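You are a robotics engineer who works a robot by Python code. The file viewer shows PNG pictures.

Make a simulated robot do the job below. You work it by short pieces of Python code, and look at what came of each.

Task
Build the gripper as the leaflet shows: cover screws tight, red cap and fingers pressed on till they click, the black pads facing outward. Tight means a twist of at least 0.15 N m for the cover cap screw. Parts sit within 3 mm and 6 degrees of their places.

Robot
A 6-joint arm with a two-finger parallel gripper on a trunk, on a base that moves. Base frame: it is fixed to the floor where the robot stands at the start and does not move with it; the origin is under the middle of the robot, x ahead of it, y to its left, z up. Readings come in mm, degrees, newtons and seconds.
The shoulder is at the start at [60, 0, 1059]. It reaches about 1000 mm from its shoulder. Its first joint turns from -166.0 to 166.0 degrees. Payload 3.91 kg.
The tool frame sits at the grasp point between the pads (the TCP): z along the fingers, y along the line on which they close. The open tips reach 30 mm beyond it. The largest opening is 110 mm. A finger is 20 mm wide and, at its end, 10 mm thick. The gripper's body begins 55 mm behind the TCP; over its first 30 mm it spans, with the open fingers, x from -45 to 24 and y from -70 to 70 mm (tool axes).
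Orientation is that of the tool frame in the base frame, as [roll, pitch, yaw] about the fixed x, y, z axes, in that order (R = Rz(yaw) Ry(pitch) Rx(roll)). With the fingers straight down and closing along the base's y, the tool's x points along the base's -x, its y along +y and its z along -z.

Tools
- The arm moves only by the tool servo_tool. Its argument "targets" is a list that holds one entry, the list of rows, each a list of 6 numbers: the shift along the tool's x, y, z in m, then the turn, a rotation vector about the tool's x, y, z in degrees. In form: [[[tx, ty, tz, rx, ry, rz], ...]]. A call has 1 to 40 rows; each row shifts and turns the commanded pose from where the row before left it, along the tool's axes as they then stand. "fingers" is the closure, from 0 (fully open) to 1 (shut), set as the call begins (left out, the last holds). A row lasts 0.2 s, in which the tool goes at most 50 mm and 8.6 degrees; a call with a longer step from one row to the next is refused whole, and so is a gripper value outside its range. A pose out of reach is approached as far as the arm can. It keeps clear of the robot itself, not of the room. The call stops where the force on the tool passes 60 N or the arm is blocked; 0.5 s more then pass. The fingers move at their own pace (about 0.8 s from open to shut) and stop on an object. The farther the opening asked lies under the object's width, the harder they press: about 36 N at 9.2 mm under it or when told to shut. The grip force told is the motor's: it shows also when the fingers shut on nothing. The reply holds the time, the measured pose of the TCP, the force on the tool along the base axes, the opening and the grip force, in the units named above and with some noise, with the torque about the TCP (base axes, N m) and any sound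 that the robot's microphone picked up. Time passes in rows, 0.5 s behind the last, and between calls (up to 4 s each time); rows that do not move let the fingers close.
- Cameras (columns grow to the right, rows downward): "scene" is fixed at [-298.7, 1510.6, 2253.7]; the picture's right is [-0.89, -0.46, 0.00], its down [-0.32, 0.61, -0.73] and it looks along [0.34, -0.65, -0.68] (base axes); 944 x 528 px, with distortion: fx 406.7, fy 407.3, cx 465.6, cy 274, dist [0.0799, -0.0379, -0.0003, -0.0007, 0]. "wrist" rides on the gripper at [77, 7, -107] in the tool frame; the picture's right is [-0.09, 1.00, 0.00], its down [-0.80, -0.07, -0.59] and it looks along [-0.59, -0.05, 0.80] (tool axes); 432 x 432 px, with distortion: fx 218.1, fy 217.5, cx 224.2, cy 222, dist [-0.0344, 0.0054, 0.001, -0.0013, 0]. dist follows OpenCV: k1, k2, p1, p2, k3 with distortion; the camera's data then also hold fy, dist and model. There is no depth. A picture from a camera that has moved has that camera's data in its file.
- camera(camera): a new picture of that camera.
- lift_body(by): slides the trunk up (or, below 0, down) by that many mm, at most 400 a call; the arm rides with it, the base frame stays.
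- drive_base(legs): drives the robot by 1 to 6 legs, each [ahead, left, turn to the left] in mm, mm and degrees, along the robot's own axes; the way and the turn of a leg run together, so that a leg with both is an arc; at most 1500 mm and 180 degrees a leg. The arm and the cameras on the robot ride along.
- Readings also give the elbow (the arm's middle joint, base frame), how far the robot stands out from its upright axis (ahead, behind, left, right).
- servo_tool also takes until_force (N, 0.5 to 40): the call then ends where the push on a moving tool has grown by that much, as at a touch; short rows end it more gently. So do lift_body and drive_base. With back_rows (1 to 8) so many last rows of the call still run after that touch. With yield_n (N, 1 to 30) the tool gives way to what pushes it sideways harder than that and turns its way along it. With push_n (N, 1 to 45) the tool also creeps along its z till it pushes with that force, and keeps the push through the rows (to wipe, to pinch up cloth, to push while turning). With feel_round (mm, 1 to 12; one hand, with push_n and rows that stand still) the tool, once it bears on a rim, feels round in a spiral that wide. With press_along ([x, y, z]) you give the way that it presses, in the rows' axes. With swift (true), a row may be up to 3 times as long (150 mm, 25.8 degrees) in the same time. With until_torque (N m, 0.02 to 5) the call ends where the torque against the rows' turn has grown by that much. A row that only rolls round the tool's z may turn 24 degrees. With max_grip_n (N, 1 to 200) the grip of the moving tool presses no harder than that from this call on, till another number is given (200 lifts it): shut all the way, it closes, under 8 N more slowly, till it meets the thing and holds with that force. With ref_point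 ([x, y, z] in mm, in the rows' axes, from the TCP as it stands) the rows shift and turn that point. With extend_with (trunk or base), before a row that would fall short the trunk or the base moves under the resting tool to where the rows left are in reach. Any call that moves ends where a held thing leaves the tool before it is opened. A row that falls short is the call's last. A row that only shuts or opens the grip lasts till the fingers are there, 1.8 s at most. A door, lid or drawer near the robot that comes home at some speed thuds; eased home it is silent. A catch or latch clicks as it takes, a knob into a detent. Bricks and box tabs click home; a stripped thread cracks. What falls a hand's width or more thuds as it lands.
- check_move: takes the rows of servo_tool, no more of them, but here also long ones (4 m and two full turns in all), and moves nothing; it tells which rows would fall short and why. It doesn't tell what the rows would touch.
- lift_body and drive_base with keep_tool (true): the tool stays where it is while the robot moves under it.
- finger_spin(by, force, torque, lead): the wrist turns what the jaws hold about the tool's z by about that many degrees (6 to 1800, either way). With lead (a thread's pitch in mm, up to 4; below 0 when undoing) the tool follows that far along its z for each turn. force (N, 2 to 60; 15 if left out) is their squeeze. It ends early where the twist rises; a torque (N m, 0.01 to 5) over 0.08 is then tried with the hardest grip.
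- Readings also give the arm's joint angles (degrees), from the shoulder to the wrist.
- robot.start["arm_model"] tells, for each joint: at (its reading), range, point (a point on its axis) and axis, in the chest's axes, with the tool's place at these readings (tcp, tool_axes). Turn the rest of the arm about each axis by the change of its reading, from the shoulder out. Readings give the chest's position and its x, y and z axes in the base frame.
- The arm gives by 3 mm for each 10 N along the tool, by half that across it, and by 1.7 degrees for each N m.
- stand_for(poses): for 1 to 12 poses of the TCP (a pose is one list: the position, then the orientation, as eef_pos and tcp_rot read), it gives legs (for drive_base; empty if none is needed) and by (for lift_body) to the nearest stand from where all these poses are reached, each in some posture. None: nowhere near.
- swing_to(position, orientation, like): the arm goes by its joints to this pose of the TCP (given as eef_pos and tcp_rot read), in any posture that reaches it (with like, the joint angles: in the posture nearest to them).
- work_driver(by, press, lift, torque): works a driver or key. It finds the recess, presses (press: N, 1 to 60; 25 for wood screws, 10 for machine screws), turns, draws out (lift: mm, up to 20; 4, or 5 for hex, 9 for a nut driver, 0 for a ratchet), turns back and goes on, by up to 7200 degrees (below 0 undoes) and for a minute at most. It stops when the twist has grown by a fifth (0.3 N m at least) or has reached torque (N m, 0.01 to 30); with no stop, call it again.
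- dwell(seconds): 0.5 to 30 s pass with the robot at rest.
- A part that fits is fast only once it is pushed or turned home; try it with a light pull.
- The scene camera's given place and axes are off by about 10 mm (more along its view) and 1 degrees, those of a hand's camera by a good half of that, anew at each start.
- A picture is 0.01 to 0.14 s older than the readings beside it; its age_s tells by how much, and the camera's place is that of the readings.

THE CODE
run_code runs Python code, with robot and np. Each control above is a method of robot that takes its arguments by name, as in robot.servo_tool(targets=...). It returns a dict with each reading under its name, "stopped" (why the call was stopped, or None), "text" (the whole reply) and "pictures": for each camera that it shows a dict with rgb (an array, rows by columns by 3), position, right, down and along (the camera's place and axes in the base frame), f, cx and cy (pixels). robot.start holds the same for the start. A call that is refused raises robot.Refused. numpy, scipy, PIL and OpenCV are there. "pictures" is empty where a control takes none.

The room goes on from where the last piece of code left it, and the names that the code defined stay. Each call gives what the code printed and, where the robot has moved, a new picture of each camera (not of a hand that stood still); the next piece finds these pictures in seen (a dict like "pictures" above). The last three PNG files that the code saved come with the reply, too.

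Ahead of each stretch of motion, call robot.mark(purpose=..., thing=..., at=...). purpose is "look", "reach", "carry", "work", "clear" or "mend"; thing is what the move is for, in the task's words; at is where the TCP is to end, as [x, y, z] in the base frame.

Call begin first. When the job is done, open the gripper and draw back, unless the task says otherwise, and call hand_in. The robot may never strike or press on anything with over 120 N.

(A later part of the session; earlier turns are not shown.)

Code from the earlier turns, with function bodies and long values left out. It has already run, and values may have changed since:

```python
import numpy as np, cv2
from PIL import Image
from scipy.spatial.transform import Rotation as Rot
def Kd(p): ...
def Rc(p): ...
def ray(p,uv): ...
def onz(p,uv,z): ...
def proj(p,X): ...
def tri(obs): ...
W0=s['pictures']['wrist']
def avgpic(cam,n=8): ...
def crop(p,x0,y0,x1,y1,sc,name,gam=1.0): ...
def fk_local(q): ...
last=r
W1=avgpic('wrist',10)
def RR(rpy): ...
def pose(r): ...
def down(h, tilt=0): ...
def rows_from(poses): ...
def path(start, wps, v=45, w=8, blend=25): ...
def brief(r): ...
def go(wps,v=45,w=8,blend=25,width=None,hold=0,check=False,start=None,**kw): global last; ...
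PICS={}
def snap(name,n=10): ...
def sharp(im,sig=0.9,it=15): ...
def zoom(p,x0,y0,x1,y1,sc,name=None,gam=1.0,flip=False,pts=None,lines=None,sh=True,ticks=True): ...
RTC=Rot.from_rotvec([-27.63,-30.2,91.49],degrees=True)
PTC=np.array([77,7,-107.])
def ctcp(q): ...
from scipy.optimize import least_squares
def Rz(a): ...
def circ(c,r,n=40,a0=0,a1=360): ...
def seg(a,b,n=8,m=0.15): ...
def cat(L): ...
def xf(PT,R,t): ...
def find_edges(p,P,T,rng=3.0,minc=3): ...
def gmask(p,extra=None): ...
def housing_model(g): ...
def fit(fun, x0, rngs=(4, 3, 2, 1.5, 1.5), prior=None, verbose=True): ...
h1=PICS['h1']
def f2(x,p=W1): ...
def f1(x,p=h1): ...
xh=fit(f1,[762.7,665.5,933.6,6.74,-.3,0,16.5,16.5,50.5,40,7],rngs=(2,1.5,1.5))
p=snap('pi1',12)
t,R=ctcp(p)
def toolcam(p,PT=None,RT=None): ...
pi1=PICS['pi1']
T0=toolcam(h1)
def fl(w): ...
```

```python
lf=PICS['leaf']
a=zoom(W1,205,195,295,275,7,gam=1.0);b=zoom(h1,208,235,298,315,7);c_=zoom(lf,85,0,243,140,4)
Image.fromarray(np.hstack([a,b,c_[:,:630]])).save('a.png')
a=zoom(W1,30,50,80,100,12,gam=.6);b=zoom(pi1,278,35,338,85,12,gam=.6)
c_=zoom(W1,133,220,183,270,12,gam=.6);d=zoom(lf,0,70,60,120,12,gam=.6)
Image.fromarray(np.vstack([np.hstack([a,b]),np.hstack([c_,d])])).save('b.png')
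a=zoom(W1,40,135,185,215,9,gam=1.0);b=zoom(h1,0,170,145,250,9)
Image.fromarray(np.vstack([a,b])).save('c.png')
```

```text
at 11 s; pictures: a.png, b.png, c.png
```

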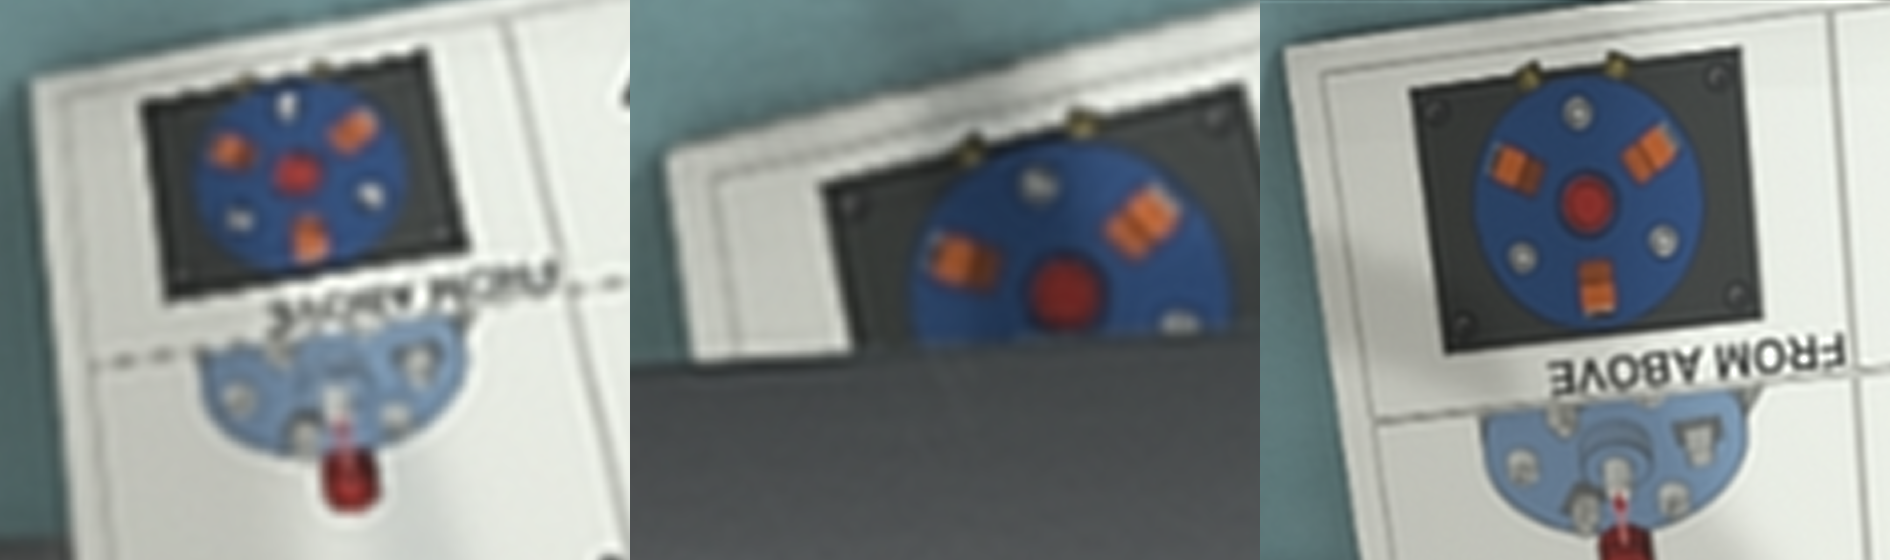

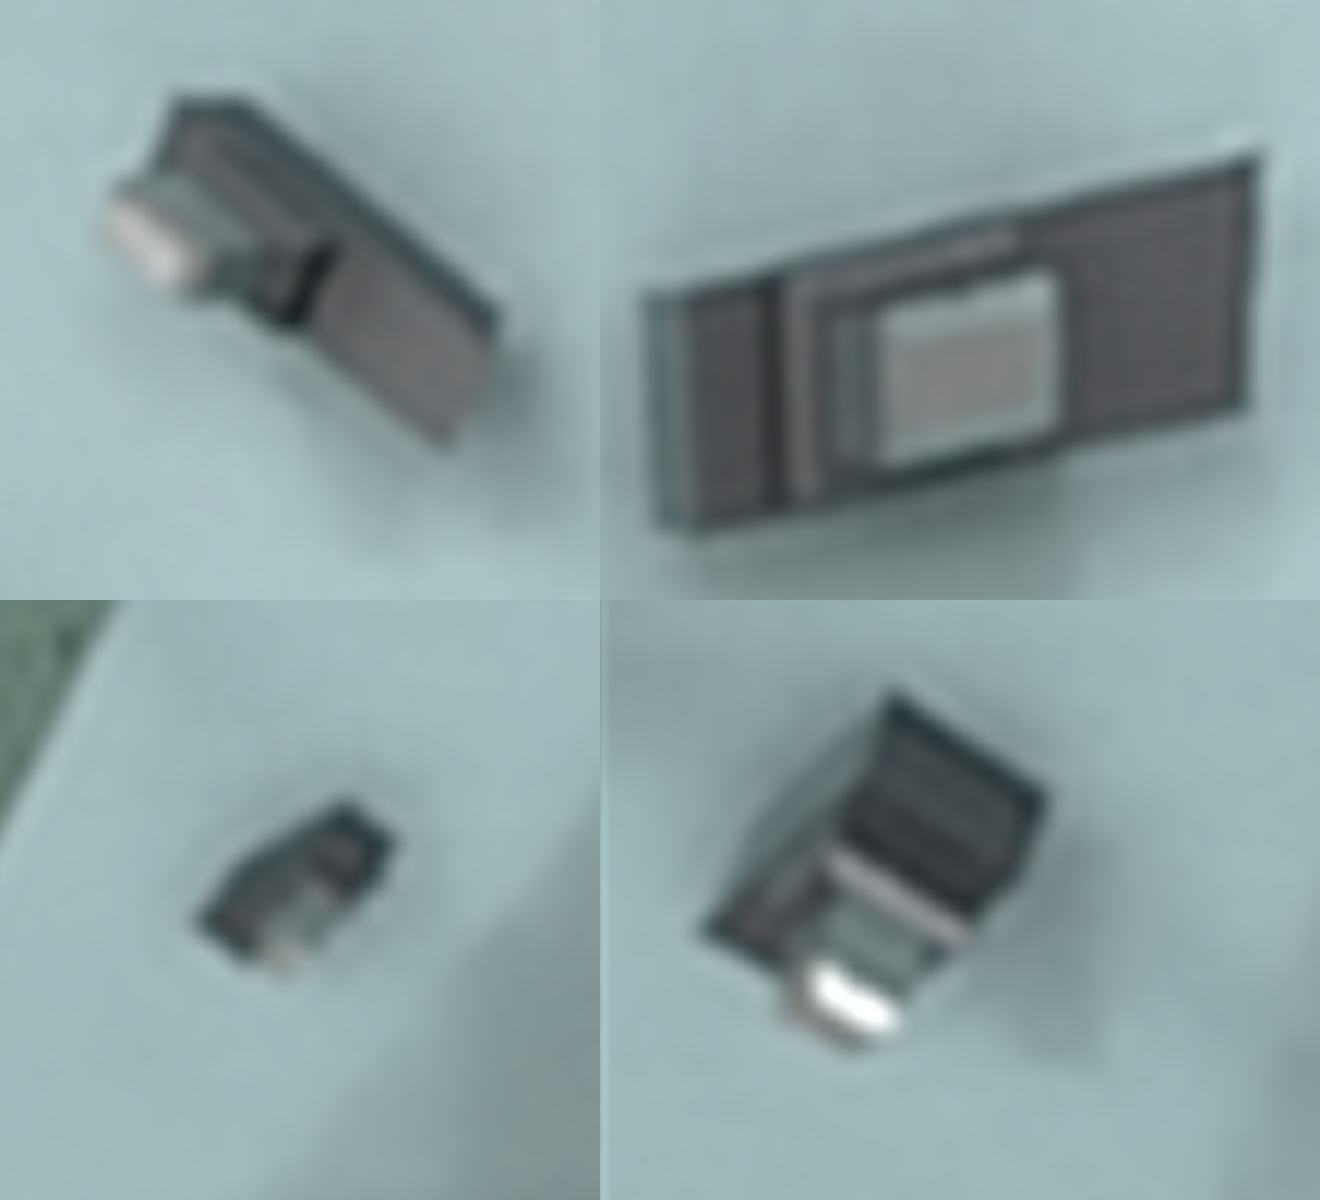

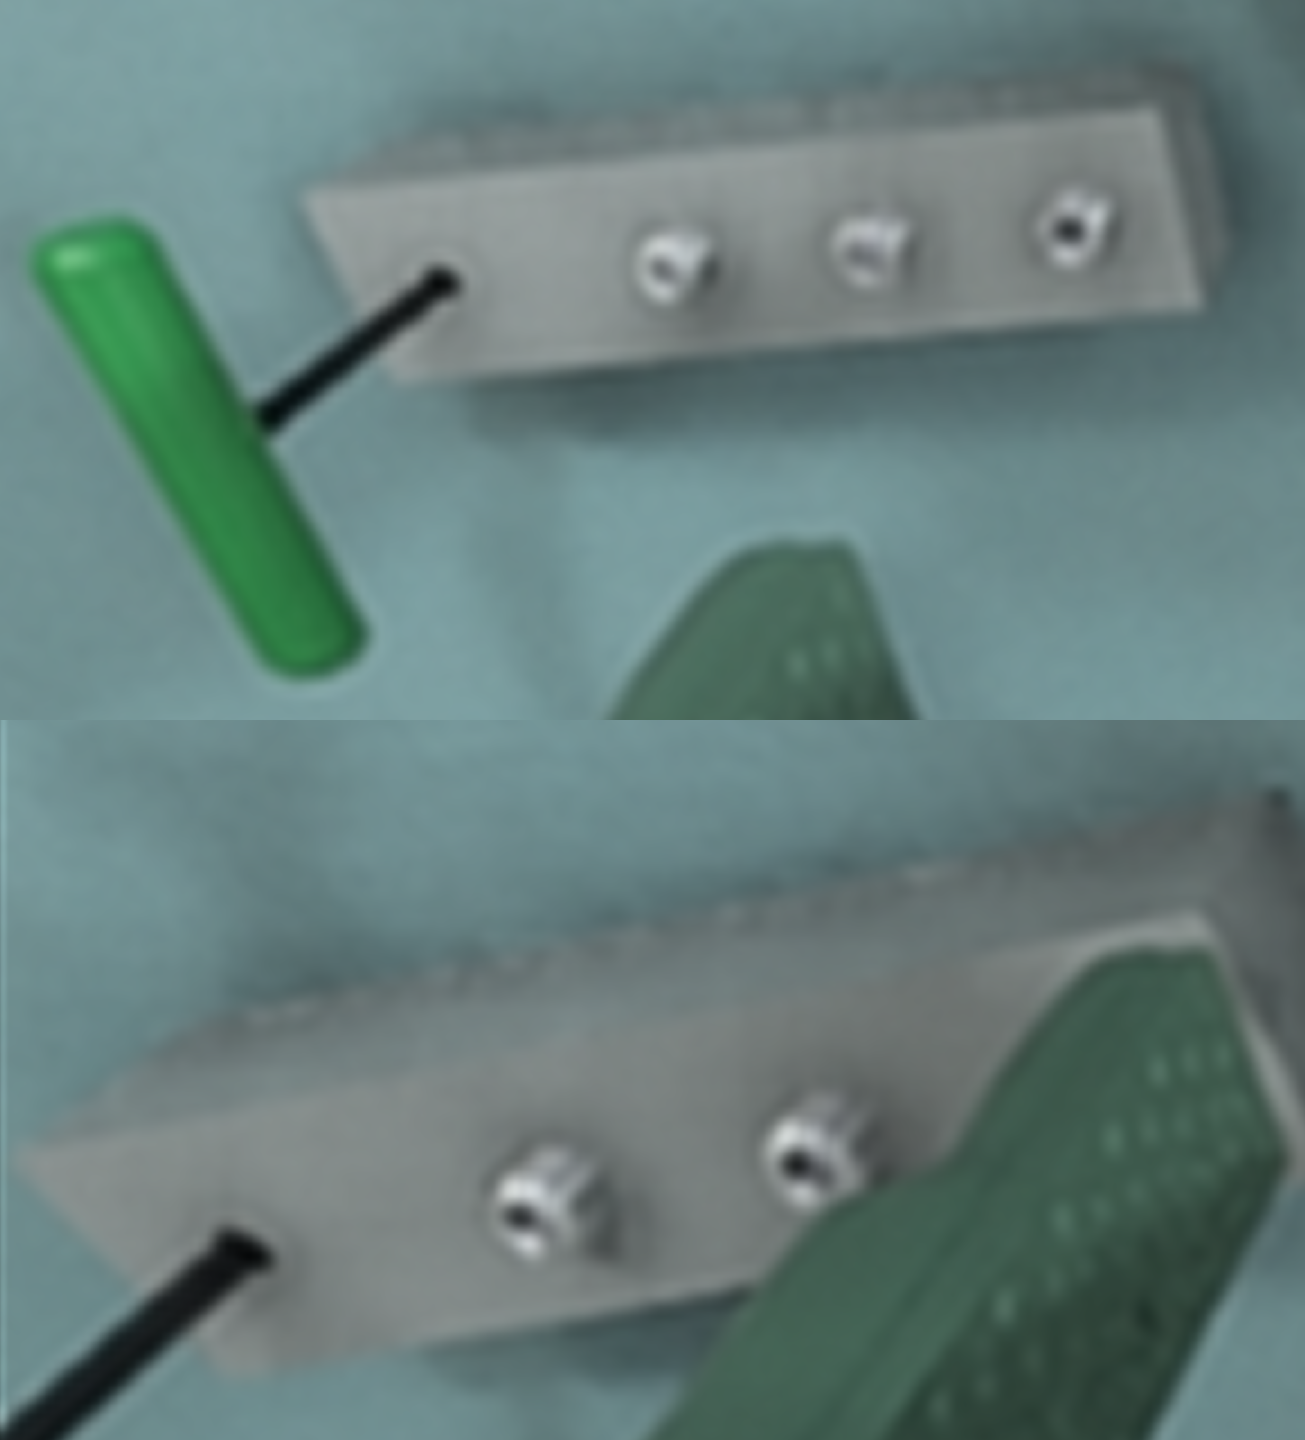

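```python
PICS['W0']=W0
HG=np.r_[56,xh[6:]]
Z=lambda u,v,o,sc,dx=0,dy=0:((u-dx)/sc+o[0],(v-dy)/sc+o[1])
wl=lambda u,v:('W1',Z(u,v,(205,195),7));hl=lambda u,v:('h1',Z(u,v,(208,235),7,630));ll=lambda u,v:('leaf',Z(u,v,(85,0),4,1260))
wr=lambda u,v:('W1',Z(u,v,(40,135),9));hr=lambda u,v:('h1',Z(u,v,(0,170),9,0,720))
TR=[[wl(31,79),hl(664,156),ll(1284,49)],[wl(139,101),hl(820,184),ll(1410,89)],[wl(429,49),hl(1245,83),ll(1741,47)],[wl(297,174),hl(1065,294),ll(1588,203)],[wl(165,302),ll(1445,354)],[wl(470,249),ll(1762,318)],
[wr(300,189),hr(10,1158),('pi1',(1378/3.5,555/3.5))],[wr(400,387),hr(238,1381),('pi1',(1461/3.5,617/3.5))],[wr(1160,106),hr(1203,911)],[wr(662,271),hr(527,1218)],[wr(862,257),hr(805,1166)],
[('W1',Z(143,240,(30,50),12)),('pi1',Z(968,370,(278,35),12,600))],[('W1',Z(452,452,(30,50),12)),('pi1',Z(1252,410,(278,35),12,600))],
[('W1',Z(190,920,(133,220),12,0,600)),('leaf',Z(695,932,(0,70),12,600,600))],[('W1',Z(347,793,(133,220),12,0,600)),('leaf',Z(893,685,(0,70),12,600,600))],
[('W0',(425.2,221.6)),('pi1',(225.3,173.3))]]
HP=circ([0,0,0],50,6)[0];HOBS={}
def addh(name,p,c0,yaw=6.7,model=None):
    M=model or housing_model(HG)
    f=lambda x:[(p,)+xf(M,Rot.from_rotvec([x[4],x[5],0],degrees=True)*Rz(x[3]),x[:3])]
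    x=fit(f,list(c0)+[yaw,0,0]);HOBS[name]=proj(p,(Rot.from_rotvec([x[4],x[5],0],degrees=True)*Rz(x[3])).apply(HP)+x[:3]);return x
addh('h1',h1,xh[:3]);addh('W1',W1,[765,662.5,933.6])
FOBS=[(110,1,-1,(134.5,195.3)),(110,-1,-1,(143.4,218.6)),(110,1,1,(309.4,182)),(110,-1,1,(305.7,206.5)),(35.7,1,-1,(190.7,190.9)),(35.7,-1,-1,(195.6,215.2)),(35.7,1,1,(250.1,185.6))]
def BA(src,sp=0.7,usefz=True):
    names=sorted(set(n for t in TR for n,_ in t)|set(HOBS))
    base={n:(ctcp(PICS[n]) if src=='cam' else PICS[n]['tcp'] if src=='read' else ((ctcp(PICS[n])[0]+PICS[n]['tcp'][0])/2,Rot.concatenate([ctcp(PICS[n])[1],PICS[n]['tcp'][1]]).mean())) for n in names}
    X0=np.array([tri([(PICS[n],uv) for n,uv in t])[0] for t in TR])
    def cams(x):
        RT=Rot.from_rotvec(x[3:6],degrees=True)*RTC;PT=PTC+x[:3];C={}
        for i,n in enumerate(names):
            d=x[14+6*i:20+6*i];t,R=base[n];R=Rot.from_rotvec(d[3:],degrees=True)*R
            C[n]=toolcam(PICS[n],t+d[:3]+R.apply(PT),R*RT)
        return C,PT,RT
    k=14+6*len(names)
    def res(x):
        C,PT,RT=cams(x);X=x[k:].reshape(-1,3)+X0;r=[]
        for t,Xi in zip(TR,X):
            for n,uv in t:r.append((proj(C[n],Xi)[0]-uv)/.35)
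        for n,uv in HOBS.items(): r.append(((proj(C[n],Rz(x[9]).apply(HP*(1+x[10]/100))+x[6:9])-uv)/.12).ravel())
        T=toolcam(h1,PT,RT)
        for w,sx,sy,uv in FOBS:r.append((proj(T,[sx*(10+x[11]),sy*(w/2+x[12]),30+x[13]])[0]-uv)/.4)
        r+=[x[:3]/8,x[3:6]/.6,x[11:13]/2,x[13:14]/(0.5 if usefz else 20),(x[14:k].reshape(-1,6)/[sp,sp,sp,.07,.07,.07]).ravel()]
        return np.concatenate(r)
    x=np.zeros(k+X0.size);x[6:10]=xh[:4]
    o=least_squares(res,x,method='lm');x=o.x;sd=np.sqrt(np.diag(np.linalg.inv(o.jac.T@o.jac)))
    print(src,'chi2 %.1f dof %d'%(2*o.cost,len(o.fun)-len(x)),x[:14],'\n sd',sd[:14])
    return x,cams(x),dict(zip(names,x[14:k].reshape(-1,6))),x[k:].reshape(-1,3)+X0
for src in('cam','read'):
    for u in(False,True):
        o=BA(src,usefz=u)
    print(o[2]);print(o[3][6:])
```

```text
n 209 rms 0.12 x [762.73 665.54 933.53   6.73  -0.36   0.08] sd [0.01 0.02 0.04 0.02 0.08 0.07]
n 207 rms 0.24 x [764.96 662.48 933.47   6.82   0.52   0.58] sd [0.06 0.06 0.3  0.09 0.41 0.31]
cam chi2 33.9 dof 61 [ -2.86   0.47  10.35  -0.33  -0.    -0.02 766.39 666.67 922.32   6.74
   0.27  -0.59   1.14  -2.59] 
 sd [0.53 0.35 1.84 0.11 0.15 0.09 0.76 0.5  2.37 0.1  0.5  0.13 0.24 1.96]
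cam chi2 35.5 dof 61 [ -2.65   0.51  12.49  -0.33  -0.01   0.01 766.57 666.82 920.     6.72
   0.41  -0.57   1.24  -0.16] 
 sd [0.5  0.35 0.78 0.11 0.15 0.08 0.75 0.48 1.53 0.09 0.49 0.13 0.22 0.48]
{'W0': array([ 0.51, -0.2 ,  0.2 ,  0.01, -0.03, -0.04]), 'W1': array([-1.  ,  1.24,  0.24,  0.04,  0.01,  0.03]), 'h1': array([ 0.88, -0.29, -0.49,  0.  ,  0.  , -0.01]), 'leaf': array([-0.22, -0.8 ,  0.08, -0.03,  0.01, -0.02]), 'pi1': array([-0.17,  0.06, -0.03,  0.  , -0.  , -0.01])}
[[ 840.66  375.44  884.51]
 [ 881.2   380.2   883.73]
 [ 819.84  544.39  887.47]
 [ 852.91  444.54  890.39]
 [ 849.16  483.64  889.66]
 [ 713.99  377.16  885.58]
 [ 738.16  391.93  863.95]
 [1072.15  460.8   863.2 ]
 [1047.66  493.14  850.14]
 [ 703.33  278.16  920.9 ]]
read chi2 23.5 dof 61 [ -2.85   0.72   9.85  -0.2    0.    -0.05 767.65 668.12 921.94   6.76
   0.74  -0.59   1.14  -3.09] 
 sd [0.53 0.35 1.84 0.11 0.15 0.09 0.76 0.49 2.37 0.1  0.51 0.13 0.24 1.96]
read chi2 25.8 dof 61 [ -2.6    0.76  12.4   -0.21  -0.01  -0.02 767.86 668.3  919.16   6.74
   0.9   -0.56   1.26  -0.19] 
 sd [0.5  0.35 0.78 0.11 0.15 0.08 0.75 0.48 1.53 0.09 0.49 0.13 0.22 0.48]
{'W0': array([ 0.1 , -0.04,  0.04,  0.  , -0.01, -0.01]), 'W1': array([ 0.14,  0.29,  0.46, -0.  , -0.03, -0.04]), 'h1': array([ 0.15, -0.03, -0.47,  0.03,  0.01,  0.03]), 'leaf': array([-0.44, -0.29,  0.05, -0.02,  0.02, -0.01]), 'pi1': array([ 0.05,  0.07, -0.07,  0.  ,  0.  ,  0.  ])}
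[[ 842.39  375.41  884.54]
 [ 883.17  380.09  883.7 ]
 [ 821.37  545.24  887.05]
 [ 854.53  445.04  890.41]
 [ 850.78  484.28  889.53]
 [ 715.1   377.42  885.88]
 [ 739.39  392.13  864.06]
 [1074.63  461.34  862.79]
 [1050.02  493.81  849.69]
 [ 704.38  277.86  921.11]]
at 11 s; pictures: none, as the robot has not moved
```

```python
PT=np.array([74.4,7.75,-94.8]);RT=Rot.from_rotvec([-.25,0,0],degrees=True)*RTC
def tpose(p): return p['tcp'][0],Rot.concatenate([ctcp(p)[1],p['tcp'][1]]).mean()
def cal(n):
    p=PICS[n];t,R=tpose(p);q=toolcam(p,t+R.apply(PT),R*RT);q['T']=(t,R);return q
def incam(n): return toolcam(PICS[n],PT,RT)
q=cal('pi1')
for z in(860,870,880):
    fit(lambda x:[(q,)+circ([x[0],x[1],z],x[2],30,-50+40,-50+320)],list(onz(q,(225,153),z)[:2])+[15])
print([onz(q,(225.3,173.3),z) for z in(910,920,930)],onz(q,(225.3,132),846))
hq=cal('h1');xH=fit(lambda x:[(hq,)+xf(housing_model(HG),Rz(x[3]),x[:3])],[767,668,921,6.7])
Hc=xH[:3].copy()
LL=[circ(Hc-[0,0,d],15.5,60)[0] for d in(14,40)]+[Rz(6.74).apply([[50,-8,-d],[50,8,-d]])+Hc for d in(10,14,18)]
zoom(hq,215,95,305,205,11,'a.png',lines=LL);
```

```text
n 27 rms 0.08 x [706.69 274.83  15.25] sd [0.05 0.06 0.03]
n 27 rms 0.08 x [704.68 277.54  14.58] sd [0.05 0.05 0.03]
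n 27 rms 0.08 x [702.66 280.27  13.94] sd [0.04 0.05 0.03]
[array([707.32, 273.95, 910.  ]), array([704.72, 277.46, 920.  ]), array([702.12, 280.97, 930.  ])] [696.25 290.82 846.  ]
n 209 rms 0.12 x [767.2  668.26 921.35   6.71] sd [0.01 0.01 0.04 0.02]
at 11 s; pictures: a.png
```

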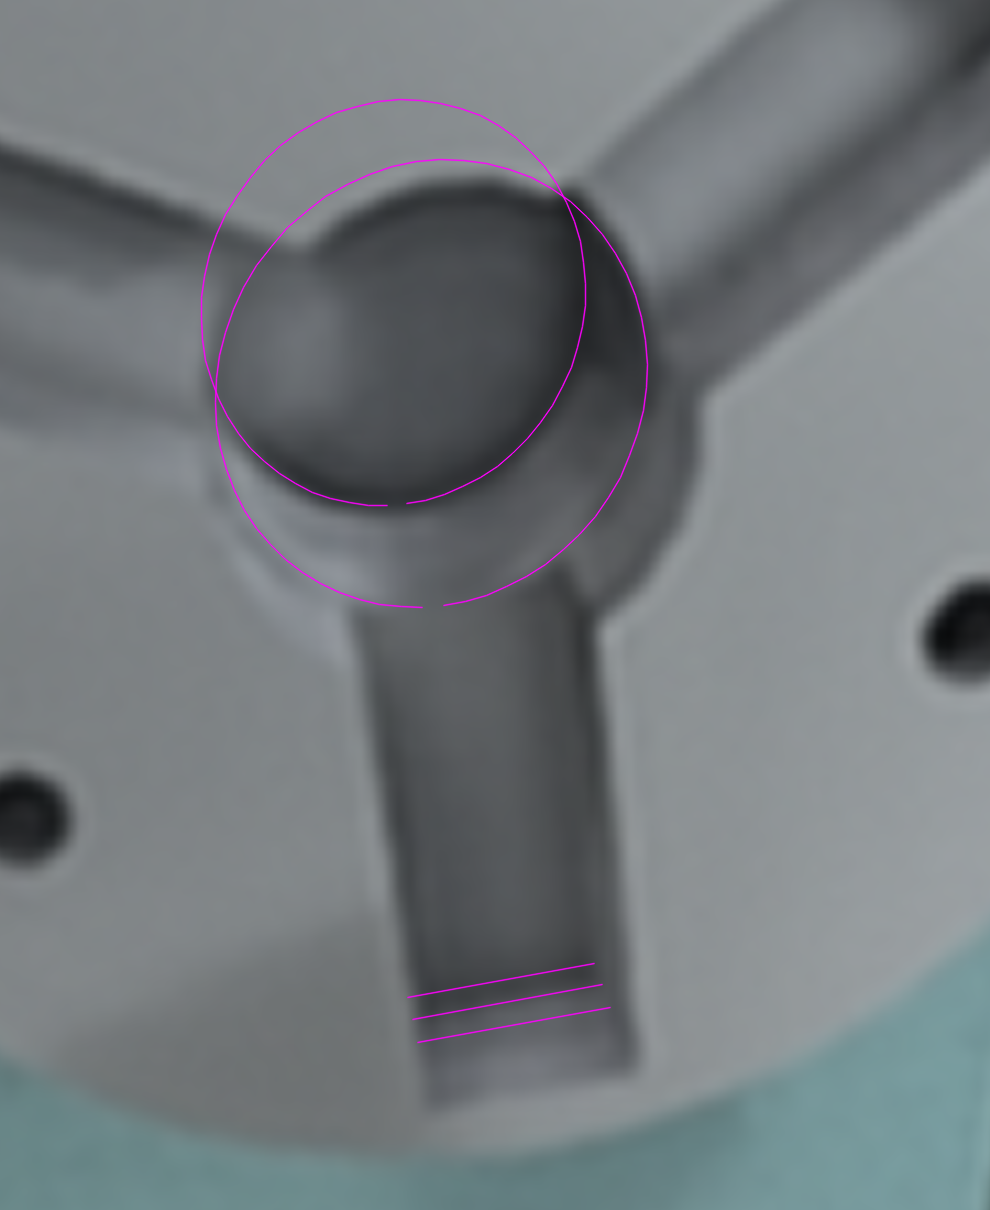

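```python
def grip(width=0,n=1,**kw):
    global last
    last=robot.servo_tool(targets=[[[0.]*6]*n],fingers=float(np.clip(1-width/110,0,1)),**kw);brief(last);return last
robot.mark(purpose="reach",thing="piston",at=[704.7,277.5,928])
go([([704.7,277.5,928],down(-50))],v=30,blend=15)
snap('pi2');q=cal('pi2')
x=fit(lambda x:[(q,)+circ([x[0],x[1],870],x[2],30,-50+50,-50+310)],[704.7,277.5,14.6])
zoom(q,160,130,290,260,8,'a.png',0.8,pts=[[704.7,277.5,920],[704.7,277.5,870]]);
```

```text
t 12.5 pos [702.7, 278.9, 926.1] rot [-179.9, 0.1, 130.0] F [-0.9, -0.5, -0.2] T [0.0, -0.01, 0.0] w 35.7 g 0.1 q [47.6, 47.4, 0.0, 78.8, -0.1, 53.7, 9.2] stop None
    joints allow a turn about the tool's z of : [160.0, -180.0]
code12:52: RuntimeWarning: invalid value encountered in scalar divide
  nn=sum((e[2]>0).sum() for e in E);rms=np.sqrt((o.fun**2).sum()/nn)
n 0 rms nan x [704.7 277.5  14.6] sd [nan nan nan]
at 12 s; pictures: scene, wrist, a.png
```

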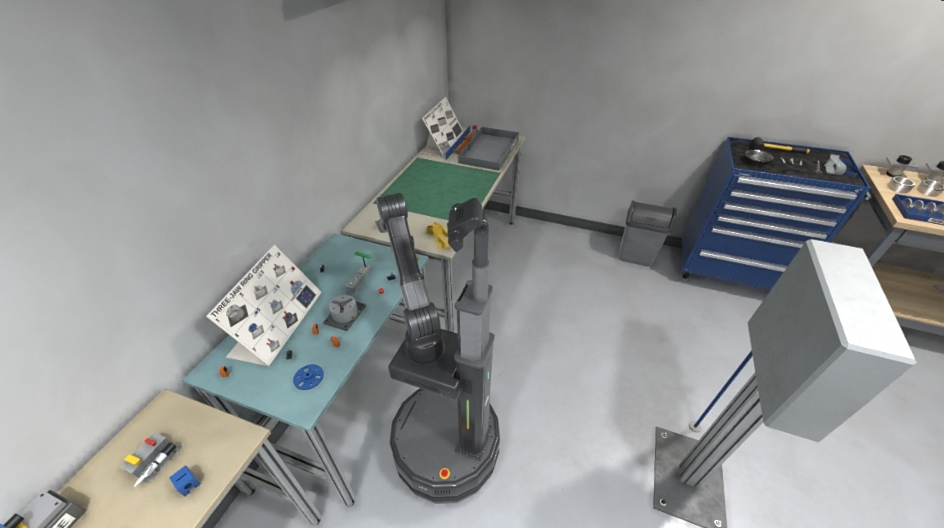

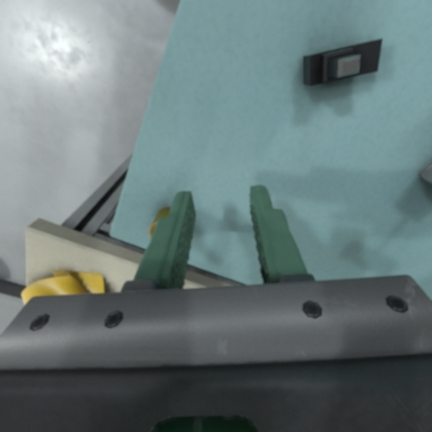

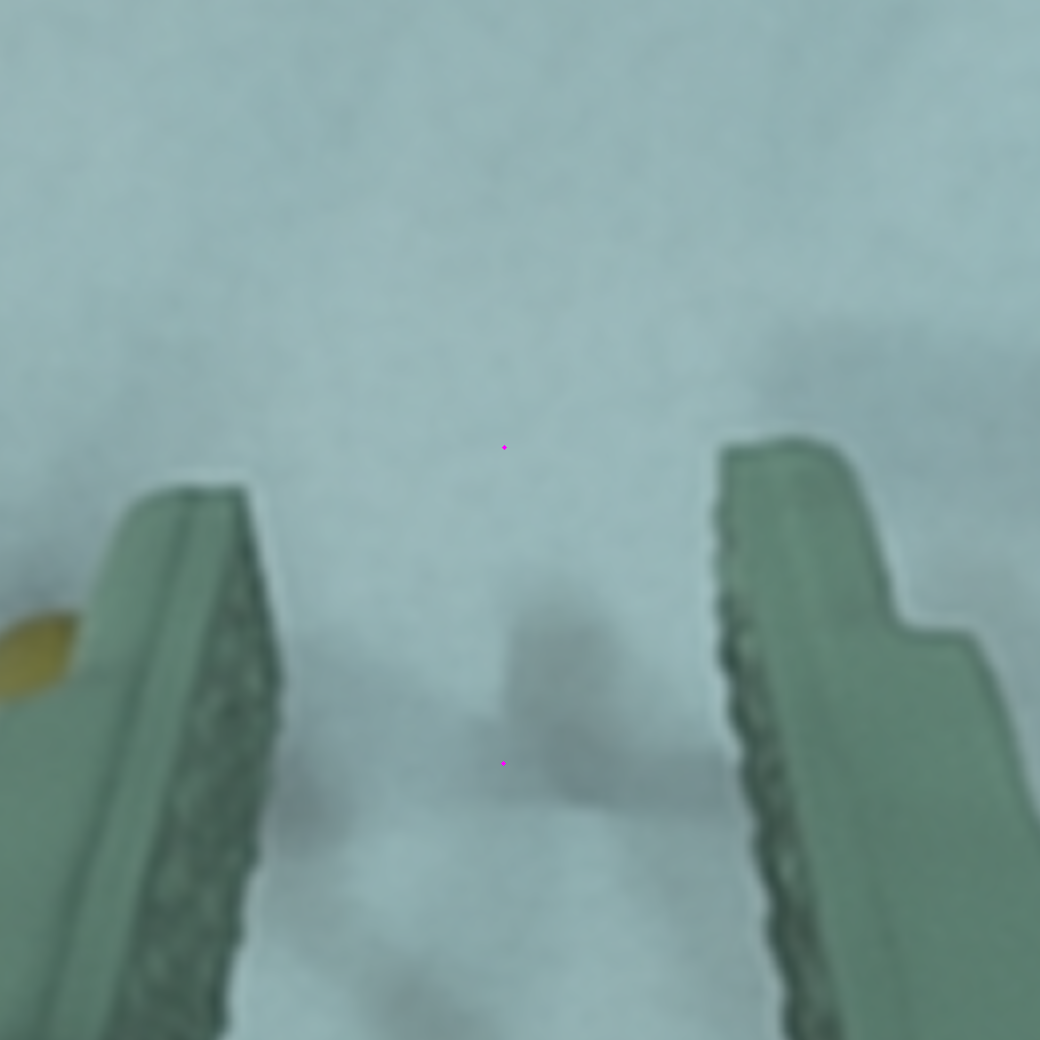

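```python
print(last['text'])
zoom(q,100,170,230,300,8,'a.png',0.8)
S2=avgpic('scene',8);zoom(S2,360,220,450,310,11,'b.png',0.7)
for uv in[(165,208),(150,230)]: print(onz(q,uv,845),onz(q,uv,870))
```

```text
t: 12.5
eef_pos: [702.7, 278.9, 926.1]
tcp_rot: [-179.9, 0.1, 130.0]
ft_force: [-0.9, -0.5, -0.2]
wrist_torque: [0.0, -0.01, 0.0]
width: 35.7
finger_force: 0.1
joint angles: [47.6, 47.4, 0.0, 78.8, -0.1, 53.7, 9.2]
elbow: [545.3, 501.0, 1385.6]
joints allow a turn about the tool's z of: [160.0, -180.0]
trunk travel left (down, up): [-474.0, 66.0]
robot x, y, heading: [272.5, 680.0, 6.9]
stands out: [486.0, 280.0, 280.0, 498.0]
chest position: [274.9, 676.7, 1058.5]
chest axes: [[0.993, 0.1181, -0.0008], [-0.1181, 0.993, 0.0015], [0.0009, -0.0014, 1.0]]
[679.81 215.76 845.  ] [677.11 233.57 870.  ]
[678.99 182.2  845.  ] [676.41 204.78 870.  ]
at 12 s; pictures: a.png, b.png
```

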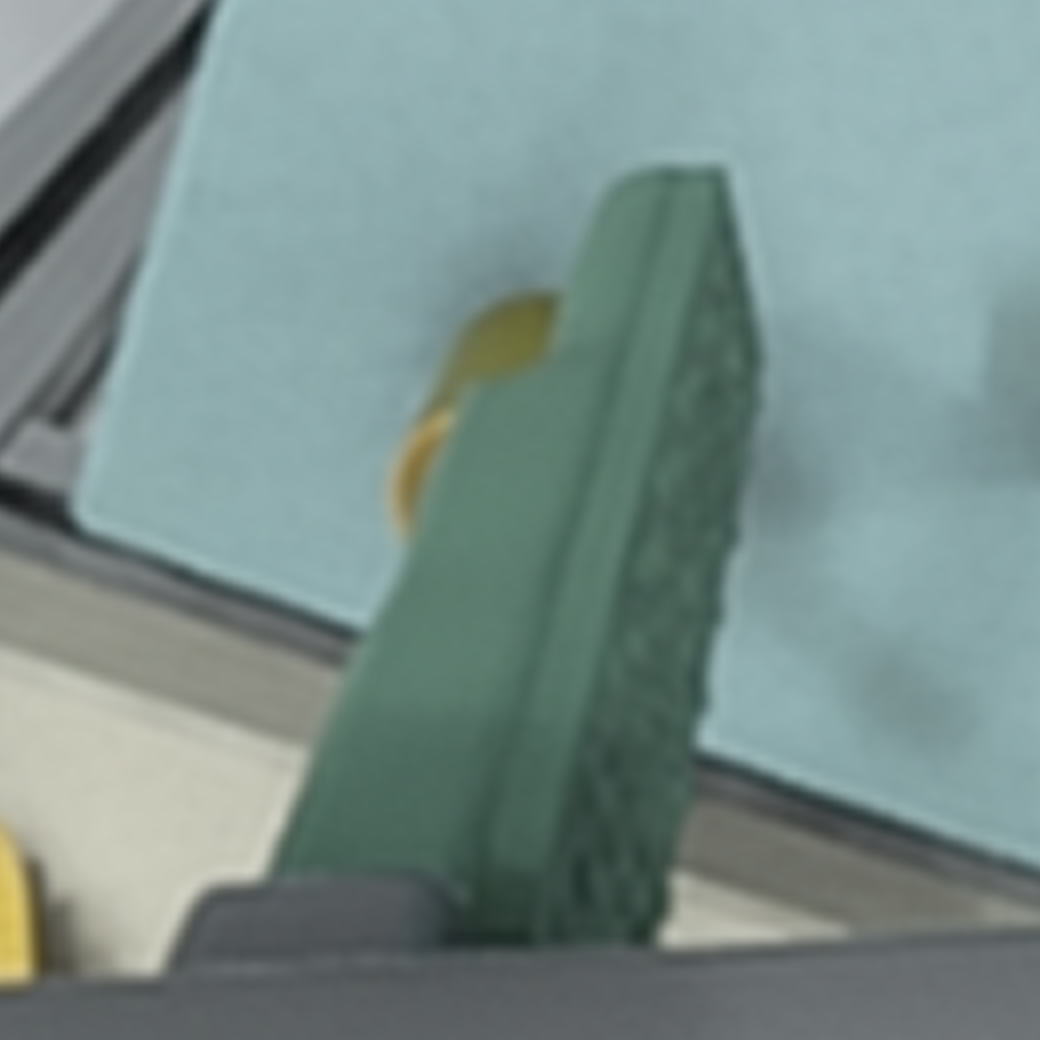

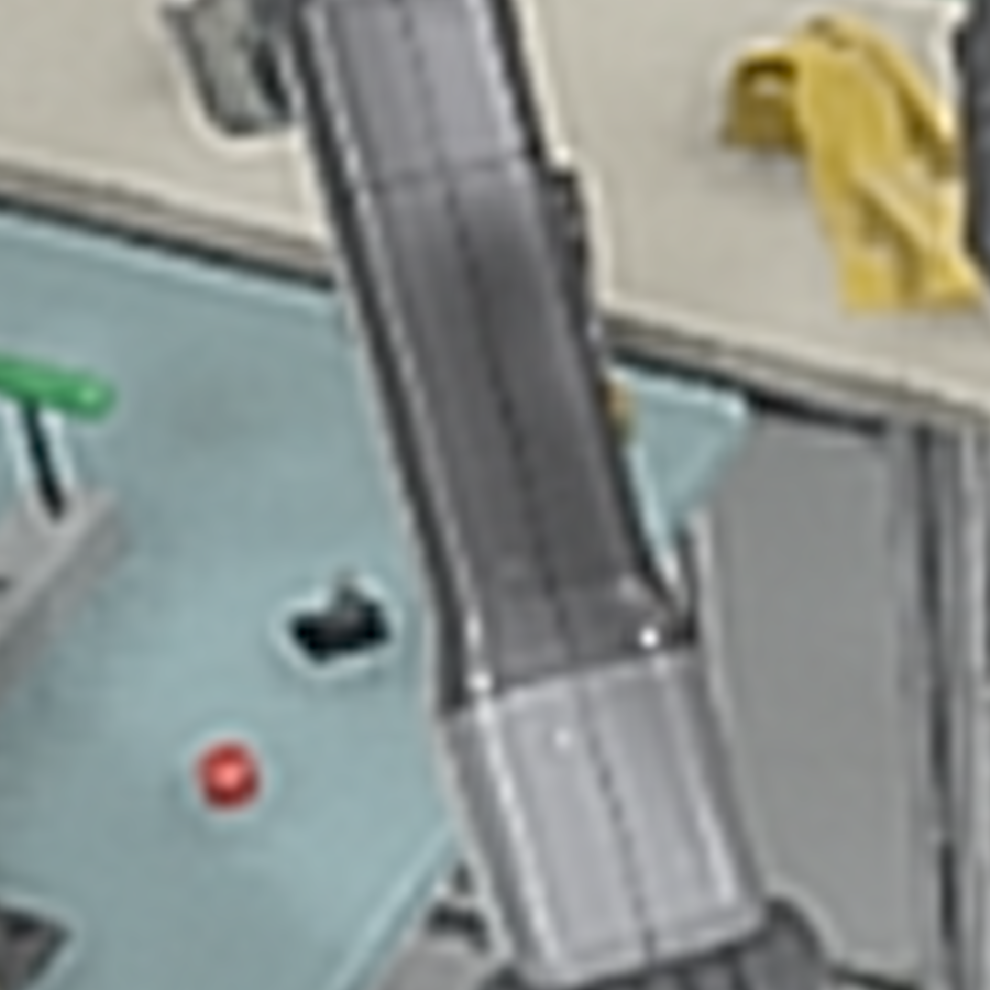

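```python
robot.mark(purpose="reach",thing="piston",at=[690,203,928])
go([([701,268,968],down(-50)),([689,206,968],down(-50))],v=35,blend=15)
snap('pi3');q=cal('pi3')
zoom(q,160,120,290,250,8,'a.png',0.8,pts=[[690,203,920],[690,203,870]]);
```

```text
t 13.7 pos [689.6, 205.8, 968.5] rot [-179.9, 0.0, 130.0] F [-0.2, 0.0, -0.5] T [-0.01, 0.03, -0.02] w 35.7 g 0.0 q [53.9, 48.8, 0.0, 67.5, 0.0, 63.6, 2.8] stop None
    joints allow a turn about the tool's z of : [170.0, -170.0]
at 14 s; pictures: scene, wrist, a.png
```

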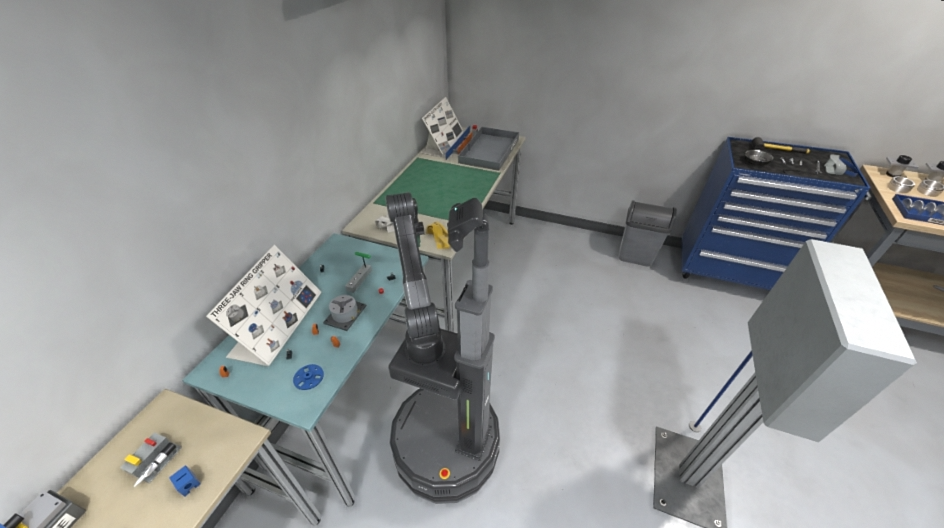

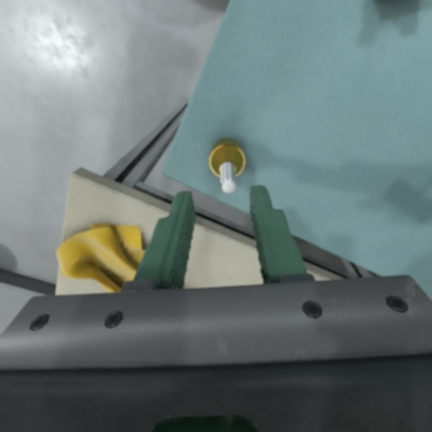

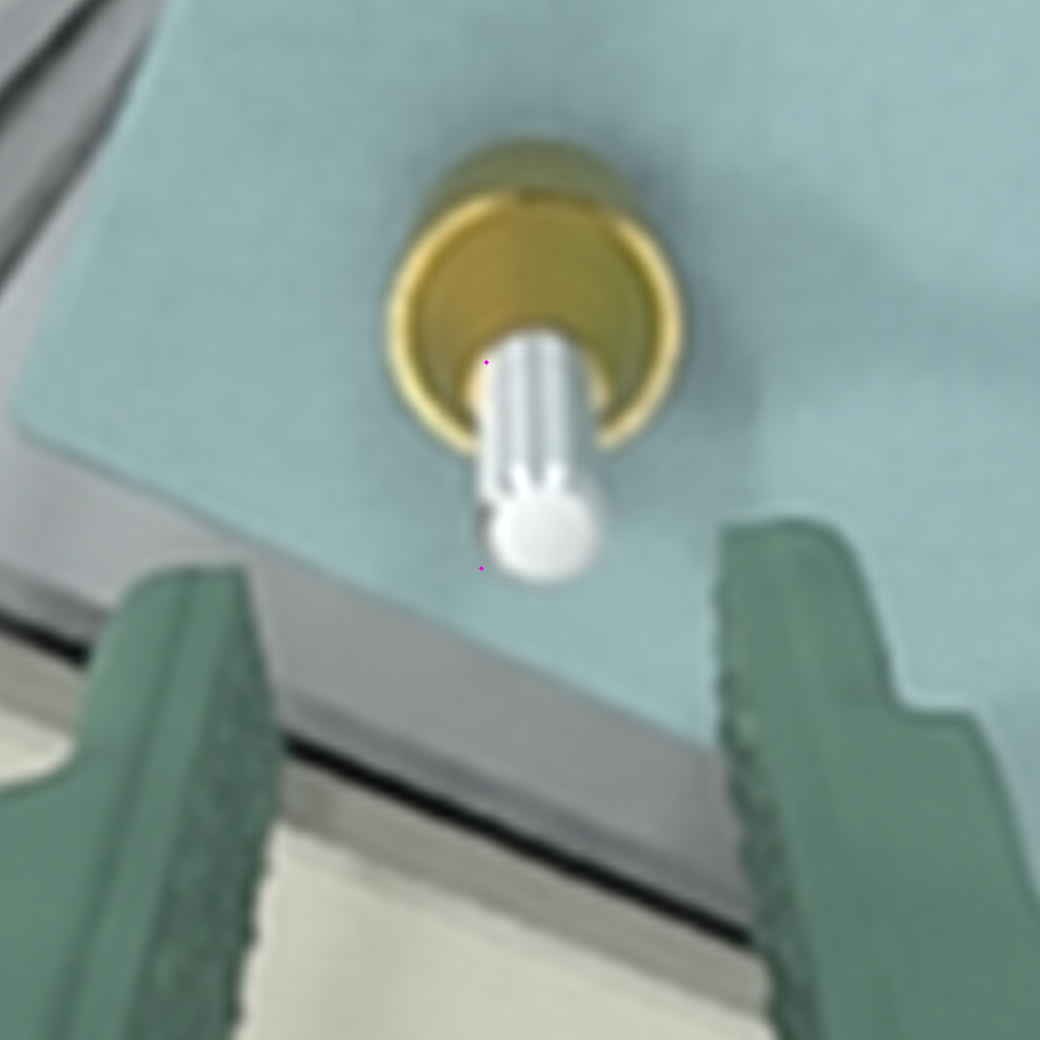

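```python
x=fit(lambda x:[(q,)+circ([x[0],x[1],870],x[2],30,-50+50,-50+310)],list(onz(q,(227,161),870)[:2])+[14.6])
print(onz(q,(227.8,186.7),920))
go([([x[0],x[1],929],down(-50))],v=25,blend=10)
snap('pi4');q=cal('pi4')
x=fit(lambda x:[(q,)+circ([x[0],x[1],870],x[2],30,-50+50,-50+310)],x)
d=q['T'][1].inv().apply(np.r_[x[:2],905]-q['T'][0]);print(d)
if abs(d[1])<2 and abs(d[0])<5 and abs(x[2]-14.6)<.5:
    grip();snap('pi5');q=cal('pi5')
zoom(q,160,130,290,260,8,'a.png',0.8);
```

```text
n 27 rms 0.08 x [692.48 209.09  14.56] sd [0.04 0.05 0.03]
[692.61 209.1  920.  ]
t 14.6 pos [692.9, 210.7, 929.6] rot [-179.8, 0.0, 130.0] F [-0.2, -0.2, -0.5] T [-0.01, 0.02, 0.0] w 35.7 g 0.0 q [53.3, 51.8, 0.0, 69.3, -0.1, 58.8, 3.4] stop None
    joints allow a turn about the tool's z of : [170.0, -170.0]
n 28 rms 0.12 x [692.72 209.18  14.84] sd [0.04 0.04 0.03]
[-1.04 -1.05 24.6 ]
t 15.4 pos [692.4, 210.2, 929.9] rot [-179.8, 0.0, 130.0] F [-0.7, 0.5, -0.3] T [-0.05, 0.07, -0.01] w 11.2 g 35.5 q [53.4, 51.8, 0.0, 69.2, -0.2, 59.0, 3.4] stop None
    mean force : [-0.21, 0.06, 0.15]
    joints allow a turn about the tool's z of : [170.0, -170.0]
at 15 s; pictures: scene, wrist, a.png
```

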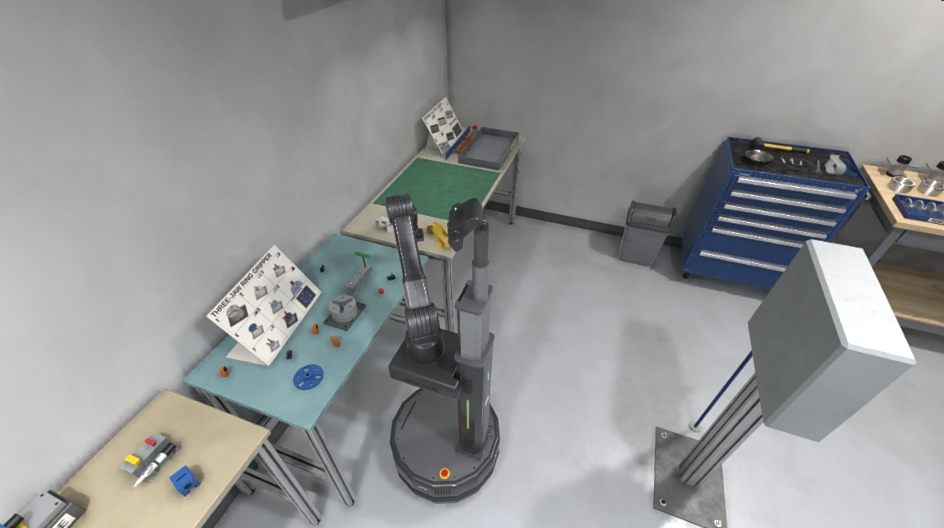

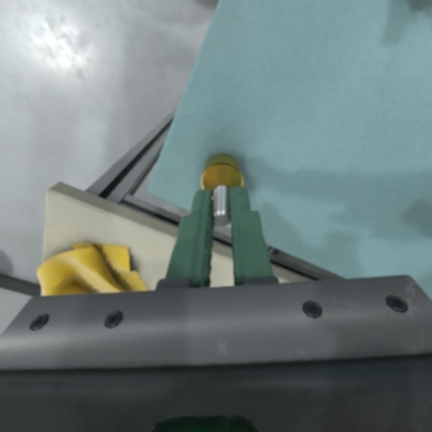

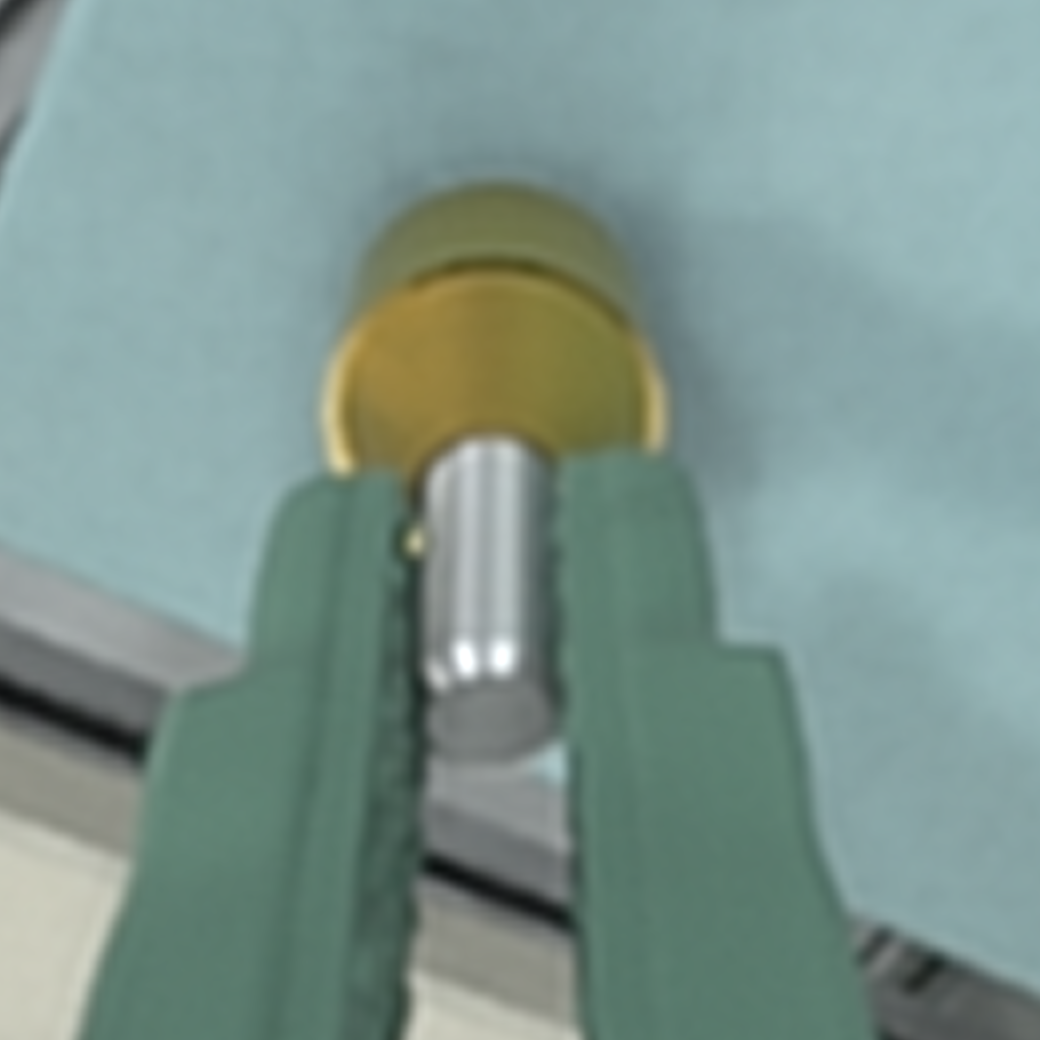

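```python
robot.mark(purpose="carry",thing="piston",at=[767,668.5,968])
go([([694,220,975],down(-50)),([720,400,1022],down(-50)),([767,668.7,1020],down(-50))],v=45,blend=30)
p=snap('pi6');gmask(p,[(196,150),(248,150),(248,240),(196,240)]);q=cal('pi6')
addh('pi6',q,Hc)
xH=fit(lambda x:[(q,)+xf(housing_model(HG),Rz(x[3]),x[:3])],list(Hc)+[6.7])
zoom(q,130,90,310,260,6,'a.png',0.8,pts=xf(housing_model(HG),Rz(xH[3]),xH[:3])[0]);
```

```text
t 19.1 pos [767.1, 667.4, 1022.7] rot [179.6, -0.2, 130.1] F [0.8, 0.1, -1.7] T [0.01, 0.02, 0.01] w 11.2 g 36.2 q [0.6, 27.1, 0.0, 95.4, 0.5, 57.3, 55.8] stop None
    joints allow a turn about the tool's z of : [110.0, -220.0]
n 146 rms 0.16 x [766.8  667.8  920.51   6.73  -0.07  -0.18] sd [0.02 0.03 0.08 0.04 0.13 0.13]
n 146 rms 0.16 x [766.81 667.81 920.52   6.71] sd [0.02 0.02 0.07 0.04]
at 19 s; pictures: scene, wrist, a.png
```

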